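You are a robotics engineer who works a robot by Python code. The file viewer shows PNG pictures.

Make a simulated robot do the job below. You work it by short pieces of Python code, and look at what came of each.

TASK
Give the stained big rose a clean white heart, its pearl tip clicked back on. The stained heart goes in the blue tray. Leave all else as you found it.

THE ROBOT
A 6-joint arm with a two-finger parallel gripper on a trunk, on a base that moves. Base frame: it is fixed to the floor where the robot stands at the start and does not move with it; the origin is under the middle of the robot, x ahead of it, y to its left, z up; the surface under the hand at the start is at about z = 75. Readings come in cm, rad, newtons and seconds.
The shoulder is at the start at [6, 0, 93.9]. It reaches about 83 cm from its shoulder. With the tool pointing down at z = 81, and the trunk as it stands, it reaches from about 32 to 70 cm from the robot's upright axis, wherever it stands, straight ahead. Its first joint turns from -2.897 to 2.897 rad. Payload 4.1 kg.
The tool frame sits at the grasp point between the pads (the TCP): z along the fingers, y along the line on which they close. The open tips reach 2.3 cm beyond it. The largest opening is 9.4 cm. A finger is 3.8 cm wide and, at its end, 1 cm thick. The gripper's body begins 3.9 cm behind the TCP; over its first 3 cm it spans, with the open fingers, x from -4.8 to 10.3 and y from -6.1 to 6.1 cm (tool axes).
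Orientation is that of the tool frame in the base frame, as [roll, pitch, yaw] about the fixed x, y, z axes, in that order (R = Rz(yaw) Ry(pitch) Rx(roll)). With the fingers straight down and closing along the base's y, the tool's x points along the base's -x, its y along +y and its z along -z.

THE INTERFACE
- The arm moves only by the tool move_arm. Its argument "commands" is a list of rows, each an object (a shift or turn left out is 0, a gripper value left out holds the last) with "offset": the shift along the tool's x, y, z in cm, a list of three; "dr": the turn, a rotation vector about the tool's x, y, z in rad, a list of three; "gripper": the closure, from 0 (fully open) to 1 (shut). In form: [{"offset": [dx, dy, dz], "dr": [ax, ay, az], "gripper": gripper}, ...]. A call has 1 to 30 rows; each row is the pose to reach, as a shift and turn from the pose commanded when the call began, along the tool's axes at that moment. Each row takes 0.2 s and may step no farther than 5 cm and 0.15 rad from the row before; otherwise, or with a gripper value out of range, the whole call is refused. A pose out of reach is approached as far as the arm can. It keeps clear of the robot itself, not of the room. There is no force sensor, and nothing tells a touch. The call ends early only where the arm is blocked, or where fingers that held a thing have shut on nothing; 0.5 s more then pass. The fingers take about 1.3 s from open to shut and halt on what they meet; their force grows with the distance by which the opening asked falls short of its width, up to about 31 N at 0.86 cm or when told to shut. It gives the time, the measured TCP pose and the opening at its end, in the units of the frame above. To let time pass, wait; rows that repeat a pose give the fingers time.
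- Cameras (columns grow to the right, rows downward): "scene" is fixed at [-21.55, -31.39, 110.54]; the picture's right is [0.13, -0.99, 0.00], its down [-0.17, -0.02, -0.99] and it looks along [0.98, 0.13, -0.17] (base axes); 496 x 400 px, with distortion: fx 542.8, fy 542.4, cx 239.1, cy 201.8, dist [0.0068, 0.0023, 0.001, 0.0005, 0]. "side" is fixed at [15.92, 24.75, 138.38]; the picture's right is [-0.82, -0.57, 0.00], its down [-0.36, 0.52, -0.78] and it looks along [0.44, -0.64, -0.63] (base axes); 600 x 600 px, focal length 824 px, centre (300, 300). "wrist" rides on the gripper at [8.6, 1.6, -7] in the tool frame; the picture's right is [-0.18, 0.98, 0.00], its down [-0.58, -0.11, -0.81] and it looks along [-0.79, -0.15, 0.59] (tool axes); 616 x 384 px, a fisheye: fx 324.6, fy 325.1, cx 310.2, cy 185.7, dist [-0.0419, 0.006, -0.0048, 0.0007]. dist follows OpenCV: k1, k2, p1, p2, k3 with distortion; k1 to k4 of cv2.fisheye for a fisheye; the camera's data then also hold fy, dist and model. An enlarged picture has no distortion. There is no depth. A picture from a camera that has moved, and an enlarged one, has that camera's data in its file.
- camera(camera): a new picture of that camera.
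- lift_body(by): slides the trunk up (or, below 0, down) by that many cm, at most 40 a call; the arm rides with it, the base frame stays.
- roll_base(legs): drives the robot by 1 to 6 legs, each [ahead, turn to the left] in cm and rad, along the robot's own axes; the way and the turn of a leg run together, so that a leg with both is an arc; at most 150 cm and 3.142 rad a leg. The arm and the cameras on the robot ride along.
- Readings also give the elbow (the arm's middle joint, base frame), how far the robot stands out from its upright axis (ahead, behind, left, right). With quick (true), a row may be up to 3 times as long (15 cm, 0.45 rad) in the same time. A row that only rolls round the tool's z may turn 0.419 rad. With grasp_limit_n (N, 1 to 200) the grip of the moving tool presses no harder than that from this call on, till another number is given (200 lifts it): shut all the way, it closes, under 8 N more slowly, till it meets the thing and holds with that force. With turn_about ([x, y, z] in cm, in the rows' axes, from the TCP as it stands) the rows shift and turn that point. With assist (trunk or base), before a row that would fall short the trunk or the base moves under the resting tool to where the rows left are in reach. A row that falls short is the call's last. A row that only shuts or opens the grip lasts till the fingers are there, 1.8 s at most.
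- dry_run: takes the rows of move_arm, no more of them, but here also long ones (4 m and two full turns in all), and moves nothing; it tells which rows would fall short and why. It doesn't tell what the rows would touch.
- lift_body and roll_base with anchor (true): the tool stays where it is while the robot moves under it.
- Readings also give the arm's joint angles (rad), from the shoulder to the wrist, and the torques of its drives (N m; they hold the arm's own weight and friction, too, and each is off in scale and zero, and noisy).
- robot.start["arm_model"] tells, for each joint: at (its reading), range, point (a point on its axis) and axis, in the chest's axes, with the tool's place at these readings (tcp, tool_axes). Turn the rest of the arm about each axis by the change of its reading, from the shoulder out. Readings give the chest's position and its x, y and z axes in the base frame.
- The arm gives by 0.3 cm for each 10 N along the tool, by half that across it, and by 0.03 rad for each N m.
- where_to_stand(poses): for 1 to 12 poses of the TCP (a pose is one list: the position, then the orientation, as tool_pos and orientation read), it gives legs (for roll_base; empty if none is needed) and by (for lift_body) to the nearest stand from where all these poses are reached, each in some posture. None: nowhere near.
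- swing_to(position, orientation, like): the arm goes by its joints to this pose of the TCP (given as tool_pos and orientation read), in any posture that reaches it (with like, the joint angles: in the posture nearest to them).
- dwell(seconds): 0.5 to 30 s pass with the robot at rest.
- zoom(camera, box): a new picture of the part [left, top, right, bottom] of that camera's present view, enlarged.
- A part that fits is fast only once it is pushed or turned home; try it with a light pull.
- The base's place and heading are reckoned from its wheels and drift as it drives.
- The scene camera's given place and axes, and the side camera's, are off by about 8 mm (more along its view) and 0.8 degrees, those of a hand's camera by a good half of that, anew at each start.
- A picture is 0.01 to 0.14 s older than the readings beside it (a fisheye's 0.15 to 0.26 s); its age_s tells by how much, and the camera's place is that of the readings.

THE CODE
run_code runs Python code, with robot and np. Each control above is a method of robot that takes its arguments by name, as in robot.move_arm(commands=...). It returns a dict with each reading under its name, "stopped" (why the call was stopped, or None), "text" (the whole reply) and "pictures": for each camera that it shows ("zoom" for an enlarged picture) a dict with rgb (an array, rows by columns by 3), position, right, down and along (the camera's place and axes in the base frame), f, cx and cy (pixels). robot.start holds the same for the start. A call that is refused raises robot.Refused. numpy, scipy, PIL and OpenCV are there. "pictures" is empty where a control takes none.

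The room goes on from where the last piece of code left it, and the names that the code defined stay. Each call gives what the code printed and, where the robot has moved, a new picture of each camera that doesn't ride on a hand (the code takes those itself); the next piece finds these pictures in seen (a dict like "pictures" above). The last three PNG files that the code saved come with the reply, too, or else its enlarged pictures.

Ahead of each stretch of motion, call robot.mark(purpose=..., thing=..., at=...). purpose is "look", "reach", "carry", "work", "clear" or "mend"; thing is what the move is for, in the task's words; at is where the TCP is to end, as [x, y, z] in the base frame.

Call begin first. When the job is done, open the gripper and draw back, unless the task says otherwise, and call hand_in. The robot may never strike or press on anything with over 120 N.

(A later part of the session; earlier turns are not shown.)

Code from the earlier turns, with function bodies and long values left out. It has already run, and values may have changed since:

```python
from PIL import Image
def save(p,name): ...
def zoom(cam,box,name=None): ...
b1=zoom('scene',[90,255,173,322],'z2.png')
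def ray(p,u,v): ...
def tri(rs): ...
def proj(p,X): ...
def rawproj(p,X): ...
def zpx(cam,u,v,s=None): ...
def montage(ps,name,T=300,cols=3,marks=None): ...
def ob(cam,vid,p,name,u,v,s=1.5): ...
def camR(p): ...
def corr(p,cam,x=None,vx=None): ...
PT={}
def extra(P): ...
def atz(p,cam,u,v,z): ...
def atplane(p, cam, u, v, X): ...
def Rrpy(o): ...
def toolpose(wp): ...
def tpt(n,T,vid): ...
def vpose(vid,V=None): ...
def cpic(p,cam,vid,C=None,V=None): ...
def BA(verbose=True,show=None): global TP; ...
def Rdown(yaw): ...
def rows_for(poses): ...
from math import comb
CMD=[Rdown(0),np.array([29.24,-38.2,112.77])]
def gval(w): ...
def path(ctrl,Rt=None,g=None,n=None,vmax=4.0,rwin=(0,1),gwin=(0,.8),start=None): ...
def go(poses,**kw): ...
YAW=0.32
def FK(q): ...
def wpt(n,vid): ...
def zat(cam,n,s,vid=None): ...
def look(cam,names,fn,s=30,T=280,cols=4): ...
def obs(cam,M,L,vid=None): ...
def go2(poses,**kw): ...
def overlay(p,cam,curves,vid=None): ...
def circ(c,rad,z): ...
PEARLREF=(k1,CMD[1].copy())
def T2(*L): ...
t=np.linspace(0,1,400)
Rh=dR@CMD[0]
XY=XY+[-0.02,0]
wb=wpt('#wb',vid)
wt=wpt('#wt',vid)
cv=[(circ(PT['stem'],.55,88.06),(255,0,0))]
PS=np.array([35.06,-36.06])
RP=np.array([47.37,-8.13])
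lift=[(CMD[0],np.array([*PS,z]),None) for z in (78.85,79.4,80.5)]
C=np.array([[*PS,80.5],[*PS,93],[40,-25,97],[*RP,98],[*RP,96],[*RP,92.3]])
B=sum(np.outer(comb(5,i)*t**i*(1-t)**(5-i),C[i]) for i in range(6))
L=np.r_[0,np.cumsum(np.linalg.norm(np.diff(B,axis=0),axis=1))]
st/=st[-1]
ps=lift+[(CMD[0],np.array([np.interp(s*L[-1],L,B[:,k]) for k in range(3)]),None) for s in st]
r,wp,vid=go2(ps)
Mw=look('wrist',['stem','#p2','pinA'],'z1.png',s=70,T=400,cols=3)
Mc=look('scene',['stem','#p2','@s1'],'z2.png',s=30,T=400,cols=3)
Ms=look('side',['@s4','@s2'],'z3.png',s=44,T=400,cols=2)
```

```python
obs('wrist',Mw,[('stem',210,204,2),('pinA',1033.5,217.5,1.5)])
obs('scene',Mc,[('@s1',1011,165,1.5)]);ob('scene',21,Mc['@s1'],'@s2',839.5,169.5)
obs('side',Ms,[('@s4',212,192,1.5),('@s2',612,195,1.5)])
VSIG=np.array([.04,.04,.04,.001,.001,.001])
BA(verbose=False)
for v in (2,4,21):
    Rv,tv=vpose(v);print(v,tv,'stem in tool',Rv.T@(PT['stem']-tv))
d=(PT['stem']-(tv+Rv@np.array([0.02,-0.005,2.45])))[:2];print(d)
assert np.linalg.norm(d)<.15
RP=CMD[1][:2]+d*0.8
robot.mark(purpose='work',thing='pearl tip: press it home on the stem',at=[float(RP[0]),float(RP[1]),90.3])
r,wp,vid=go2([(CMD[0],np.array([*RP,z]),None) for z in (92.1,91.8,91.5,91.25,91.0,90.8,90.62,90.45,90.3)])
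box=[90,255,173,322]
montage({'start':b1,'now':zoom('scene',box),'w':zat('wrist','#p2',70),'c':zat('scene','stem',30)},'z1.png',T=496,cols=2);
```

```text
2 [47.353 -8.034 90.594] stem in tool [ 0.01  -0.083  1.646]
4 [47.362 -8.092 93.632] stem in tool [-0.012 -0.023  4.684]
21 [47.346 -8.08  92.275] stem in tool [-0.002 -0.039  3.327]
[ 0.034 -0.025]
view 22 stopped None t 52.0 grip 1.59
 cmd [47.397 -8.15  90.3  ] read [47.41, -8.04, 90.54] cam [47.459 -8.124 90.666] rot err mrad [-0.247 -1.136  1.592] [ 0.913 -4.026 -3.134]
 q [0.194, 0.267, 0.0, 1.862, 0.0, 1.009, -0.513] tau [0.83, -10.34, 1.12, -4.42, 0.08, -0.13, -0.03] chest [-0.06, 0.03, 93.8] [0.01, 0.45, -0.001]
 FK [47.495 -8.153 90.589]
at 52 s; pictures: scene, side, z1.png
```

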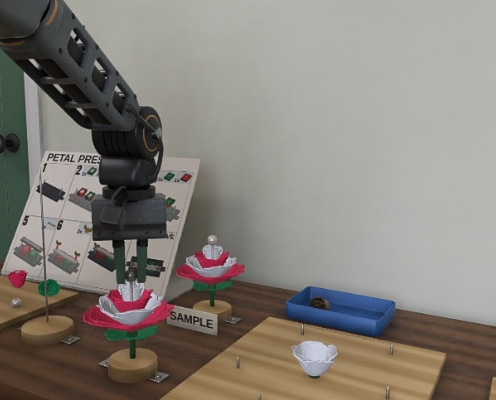

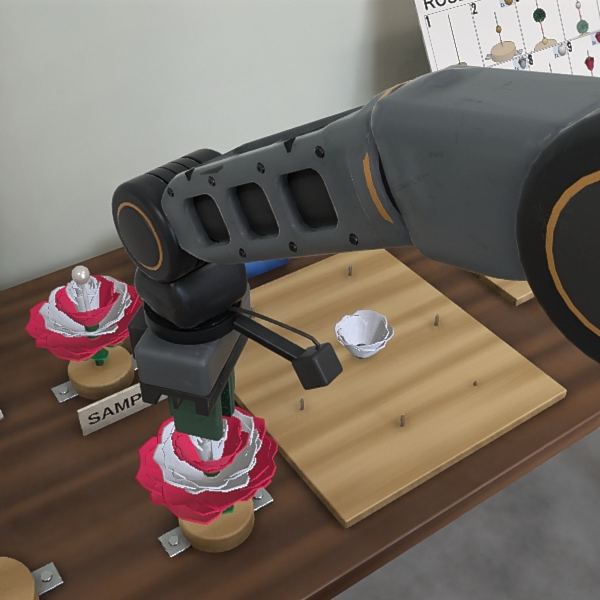

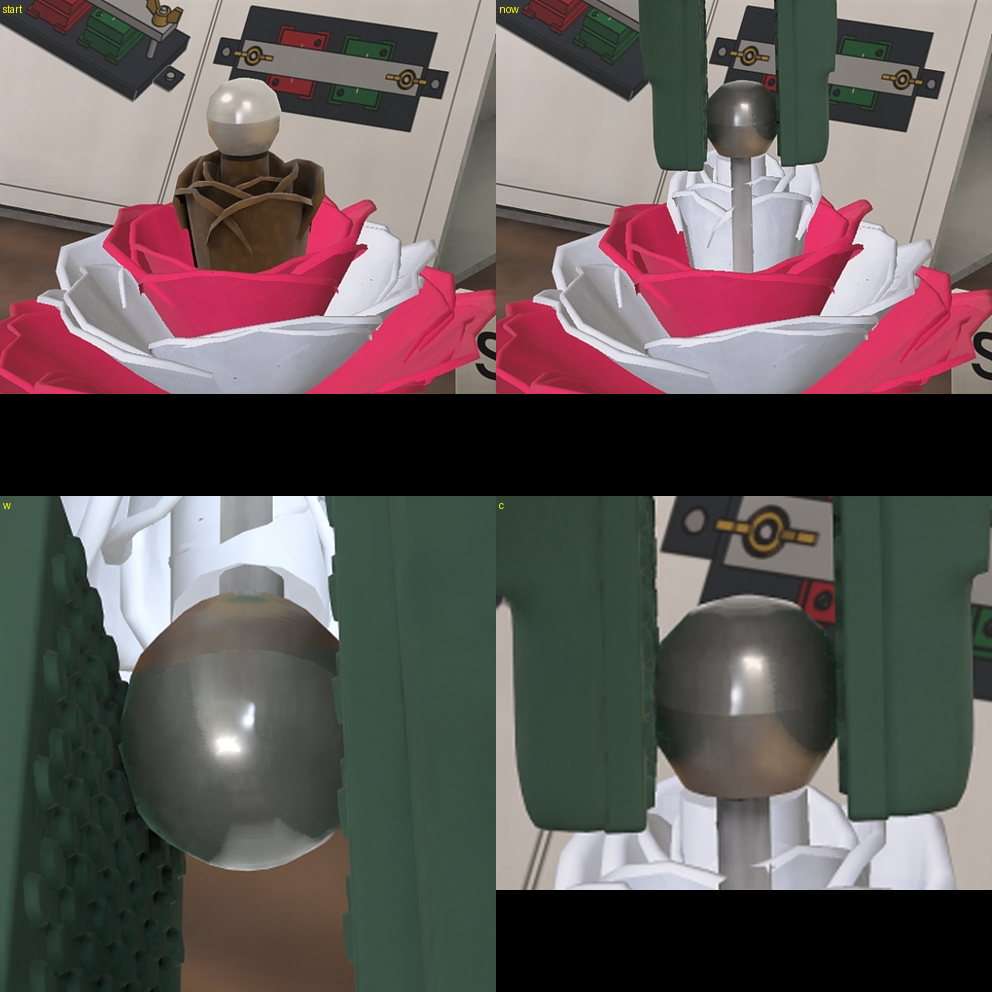

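```python
k0=zat('scene','stem',30)
robot.mark(purpose='work',thing='pearl tip: check the click with a light pull',at=[float(RP[0]),float(RP[1]),90.9])
r,wp,vid=go2([(CMD[0],np.array([*RP,z]),None) for z in (90.48,90.6)])
k1=zat('scene','stem',30)
r,wp,vid=go2([(CMD[0],np.array([*RP,z]),None) for z in (90.63,90.68,90.75,90.83,90.92)],grasp_limit_n=1.2)
k2=zat('scene','stem',30)
montage({'pressed':k0,'eased':k1,'pulled':k2},'z1.png',T=450,cols=3);
montage({'start':b1,'now':zoom('scene',box)},'z2.png',T=496,cols=2);
```

```text
view 23 stopped None t 52.6 grip 1.59
 cmd [47.397 -8.15  90.6  ] read [47.41, -8.04, 90.54] cam [47.457 -8.121 90.662] rot err mrad [ 0.878 -0.762  1.593] [ 1.4   -2.334 -3.133]
 q [0.194, 0.267, 0.0, 1.862, 0.0, 1.012, -0.513] tau [0.87, -13.94, 1.06, -6.39, 0.16, 0.26, -0.07] chest [-0.03, 0.02, 93.79] [0.01, 0.45, -0.001]
 FK [47.443 -8.143 90.589]
view 24 stopped None t 53.9 grip 1.69
 cmd [47.397 -8.15  90.92 ] read [47.44, -8.13, 90.71] cam [47.353 -8.212 90.792] rot err mrad [0.247 1.136 1.592] [-1.46  -1.616 -4.41 ]
 q [0.194, 0.262, 0.0, 1.862, 0.0, 1.016, -0.515] tau [0.62, -15.47, 1.11, -7.54, 0.11, 0.22, -0.05] chest [-0.01, 0.02, 93.79] [0.01, 0.45, -0.001]
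 FK [47.389 -8.132 90.799]
at 54 s; pictures: scene, side, z1.png, z2.png
```

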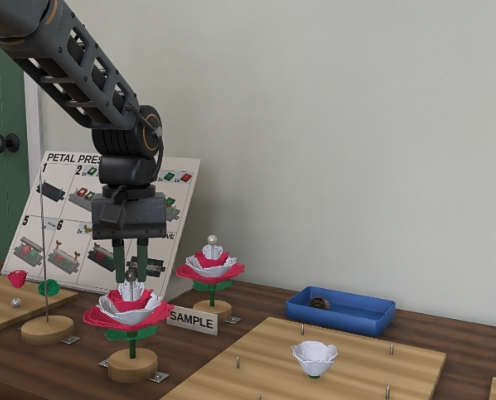

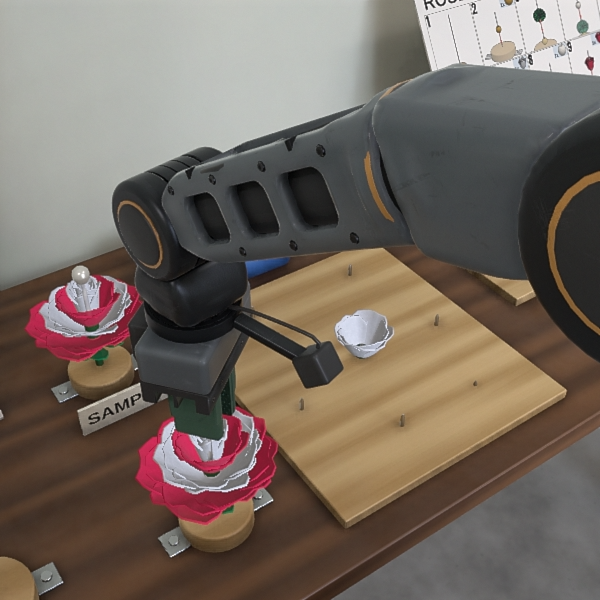

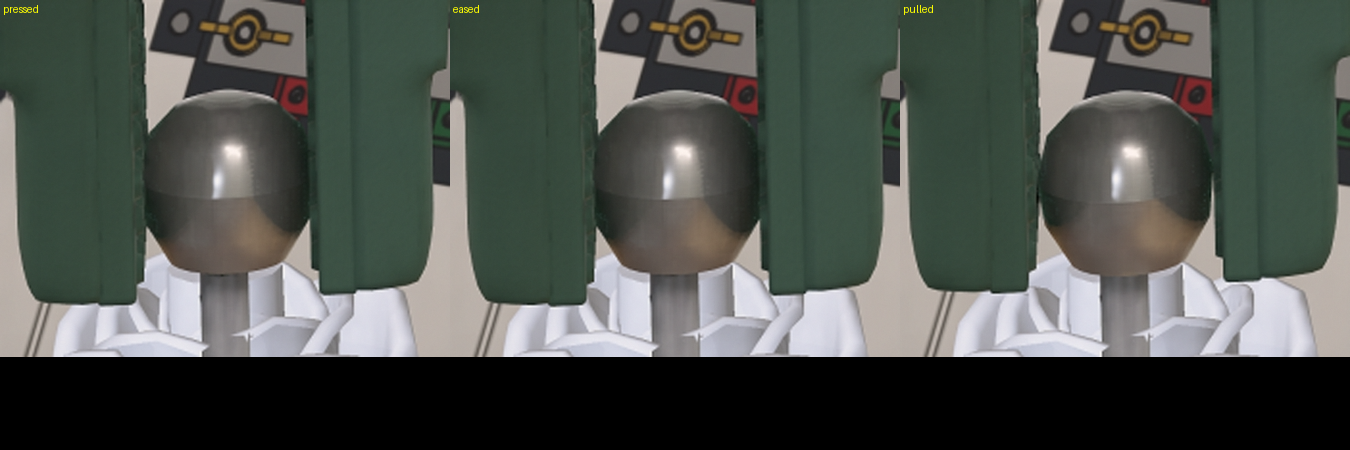

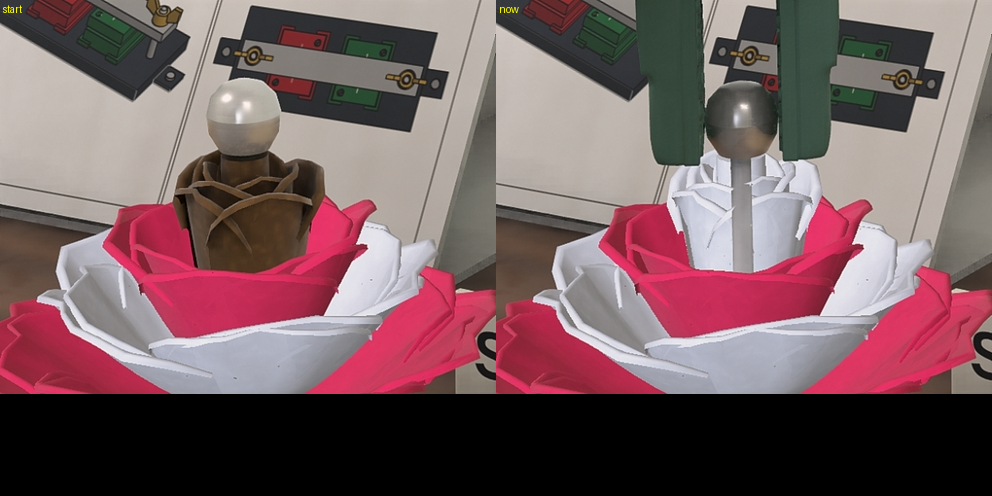

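```python
robot.mark(purpose='clear',thing='pearl tip, clicked on',at=[float(RP[0]),float(RP[1]),90.92])
r,wp,vid=go2([(CMD[0],CMD[1].copy(),gval(4.0))],grasp_limit_n=20)
montage({'before(held)':k2 if 0 else zoom('scene',[116,263,146,287]),'sample':zpx('scene',212,239,30),'w':zat('wrist','pearl',64)},'z1.png',T=450,cols=3);
montage({'start':b1,'now':zoom('scene',box)},'z2.png',T=496,cols=2);
```

```text
view 25 stopped None t 54.4 grip 4.01
 cmd [47.397 -8.15  90.92 ] read [47.42, -8.08, 90.99] cam [47.285 -8.17  90.979] rot err mrad [ 0.878 -0.762  1.593] [ 0.112 -2.129 -3.195]
 q [0.194, 0.26, 0.0, 1.859, 0.0, 1.021, -0.515] tau [0.84, -13.04, 1.05, -6.14, 0.08, 0.12, -0.03] chest [-0.03, 0.02, 93.8] [0.01, 0.45, -0.001]
 FK [47.403 -8.135 90.976]
at 54 s; pictures: scene, side, z1.png, z2.png
```

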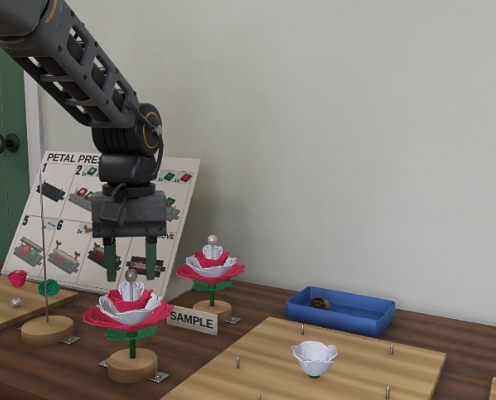

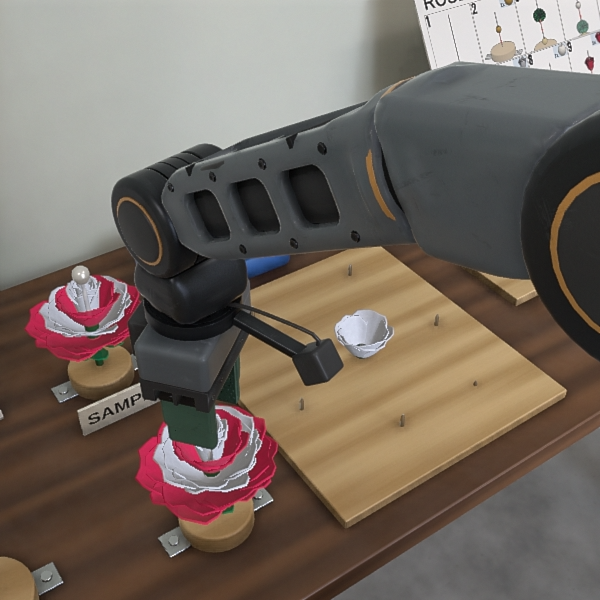

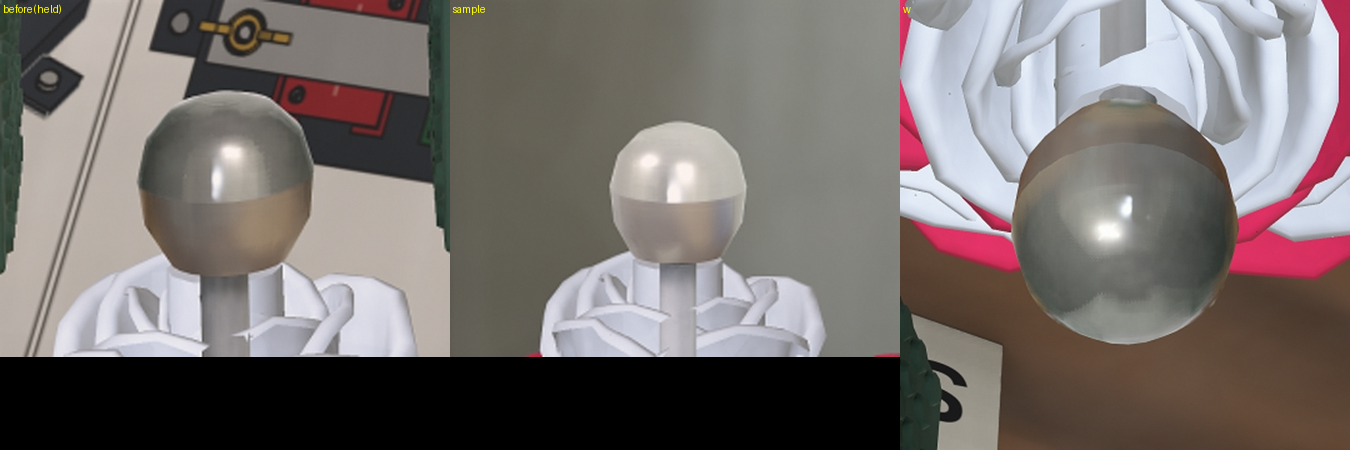

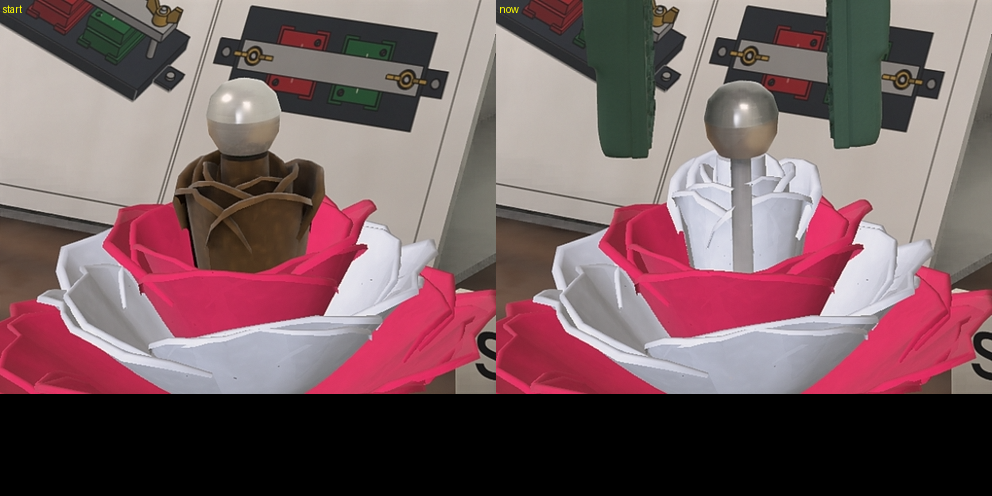

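```python
end=[39.0,-14.0,106.0]
robot.mark(purpose='clear',thing='big rose',at=end)
r,wp,vid=go2(path([[*RP,100],end],g=0.0,gwin=(.25,1),vmax=4.0))
st0=robot.start['pictures']
nw={c:robot.camera(camera=c)['pictures'][c] for c in('scene','side')}
im=np.vstack([np.hstack([st0['scene']['rgb'],nw['scene']['rgb']])]);Image.fromarray(im).save('z1.png')
montage({'rose':zoom('side',[125,390,295,560]),'rose2':zoom('scene',[75,260,195,390]),'tray':zoom('scene',[278,275,402,345]),'tip':zoom('side',[160,385,260,485])},'z2.png',T=500,cols=2);
save(wp,'w.png')
```

```text
view 26 stopped None t 56.5 grip 9.39
 cmd [ 39. -14. 106.] read [39.08, -13.9, 105.93] cam [ 39.087 -13.915 106.017] rot err mrad [ 2.452 -5.508  0.594] [ 2.904 -3.886 -2.489]
 q [0.401, -0.054, 0.0, 1.778, 0.003, 1.414, -0.724] tau [0.22, -8.83, 1.03, -7.2, -0.01, 0.17, 0.0] chest [-0.02, 0.02, 93.8] [0.01, 0.45, -0.001]
 FK [ 39.018 -13.942 106.01 ]
at 56 s; pictures: scene, side, z1.png, z2.png, w.png
```

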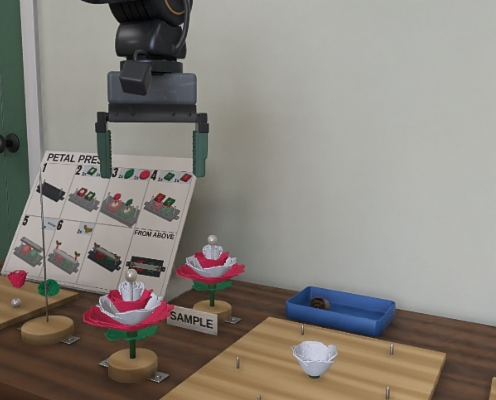

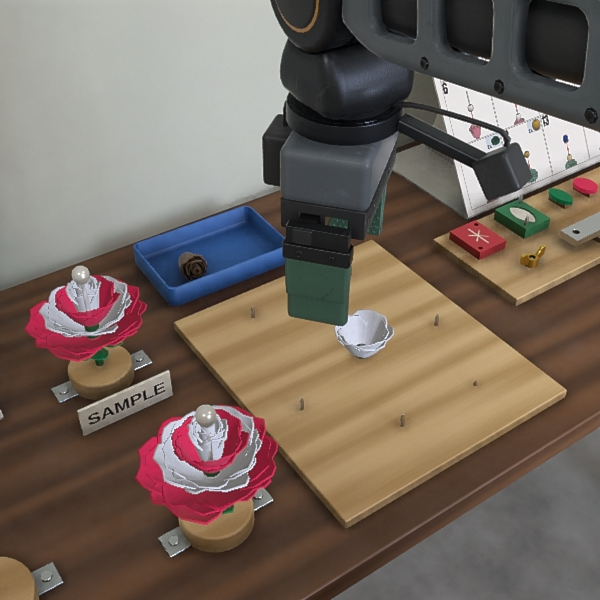

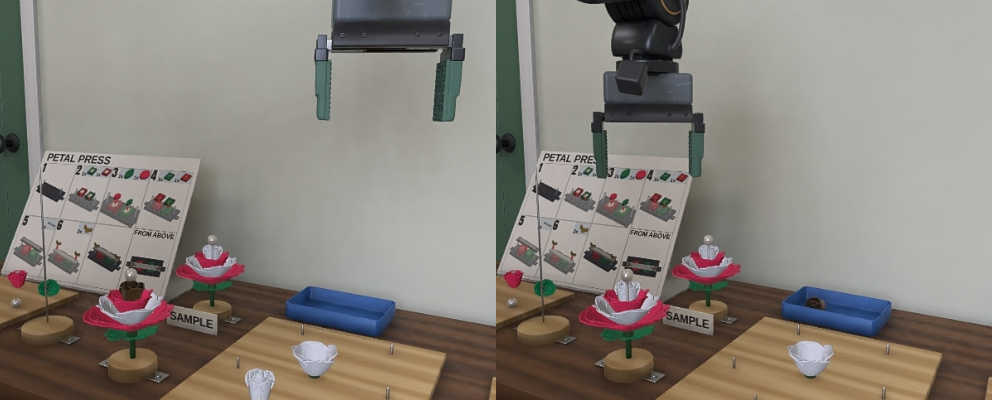

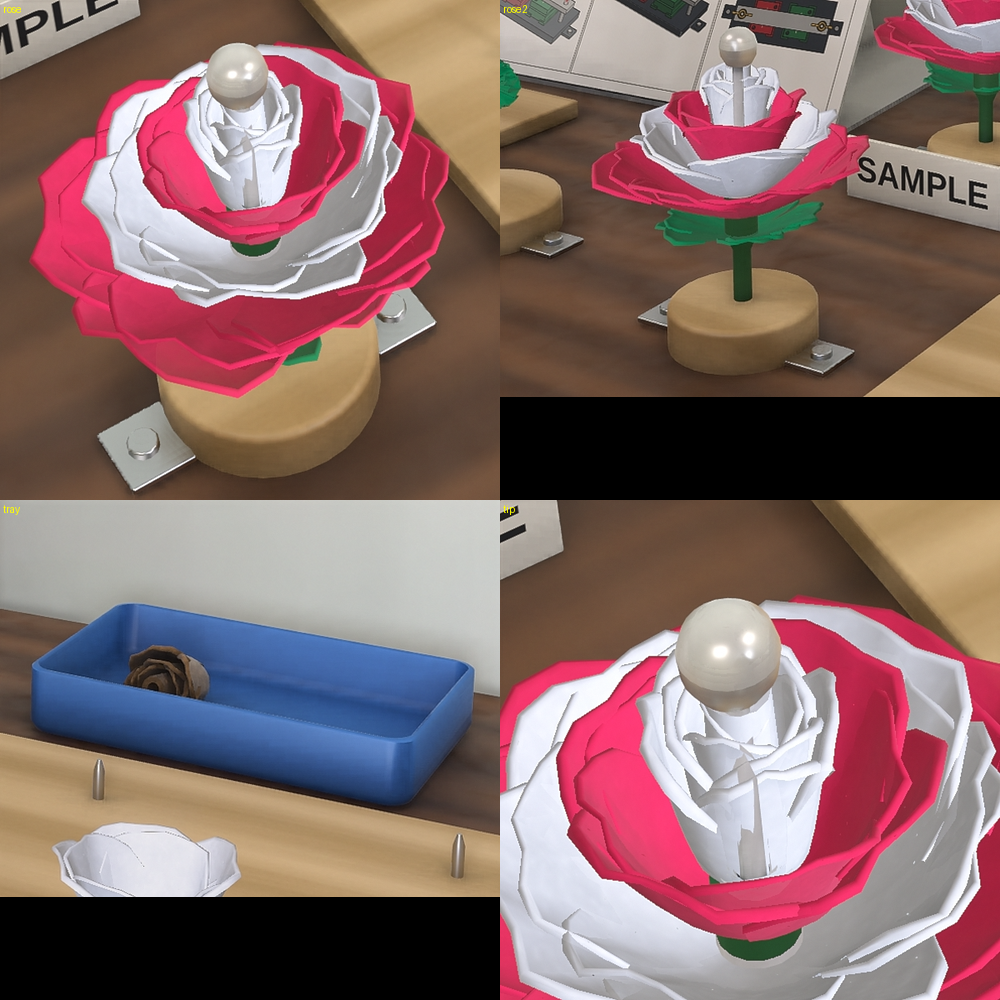

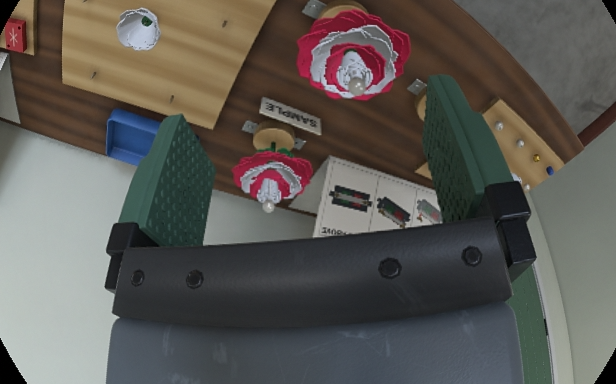

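Request:
hand_in()

```text
Handed in.
```

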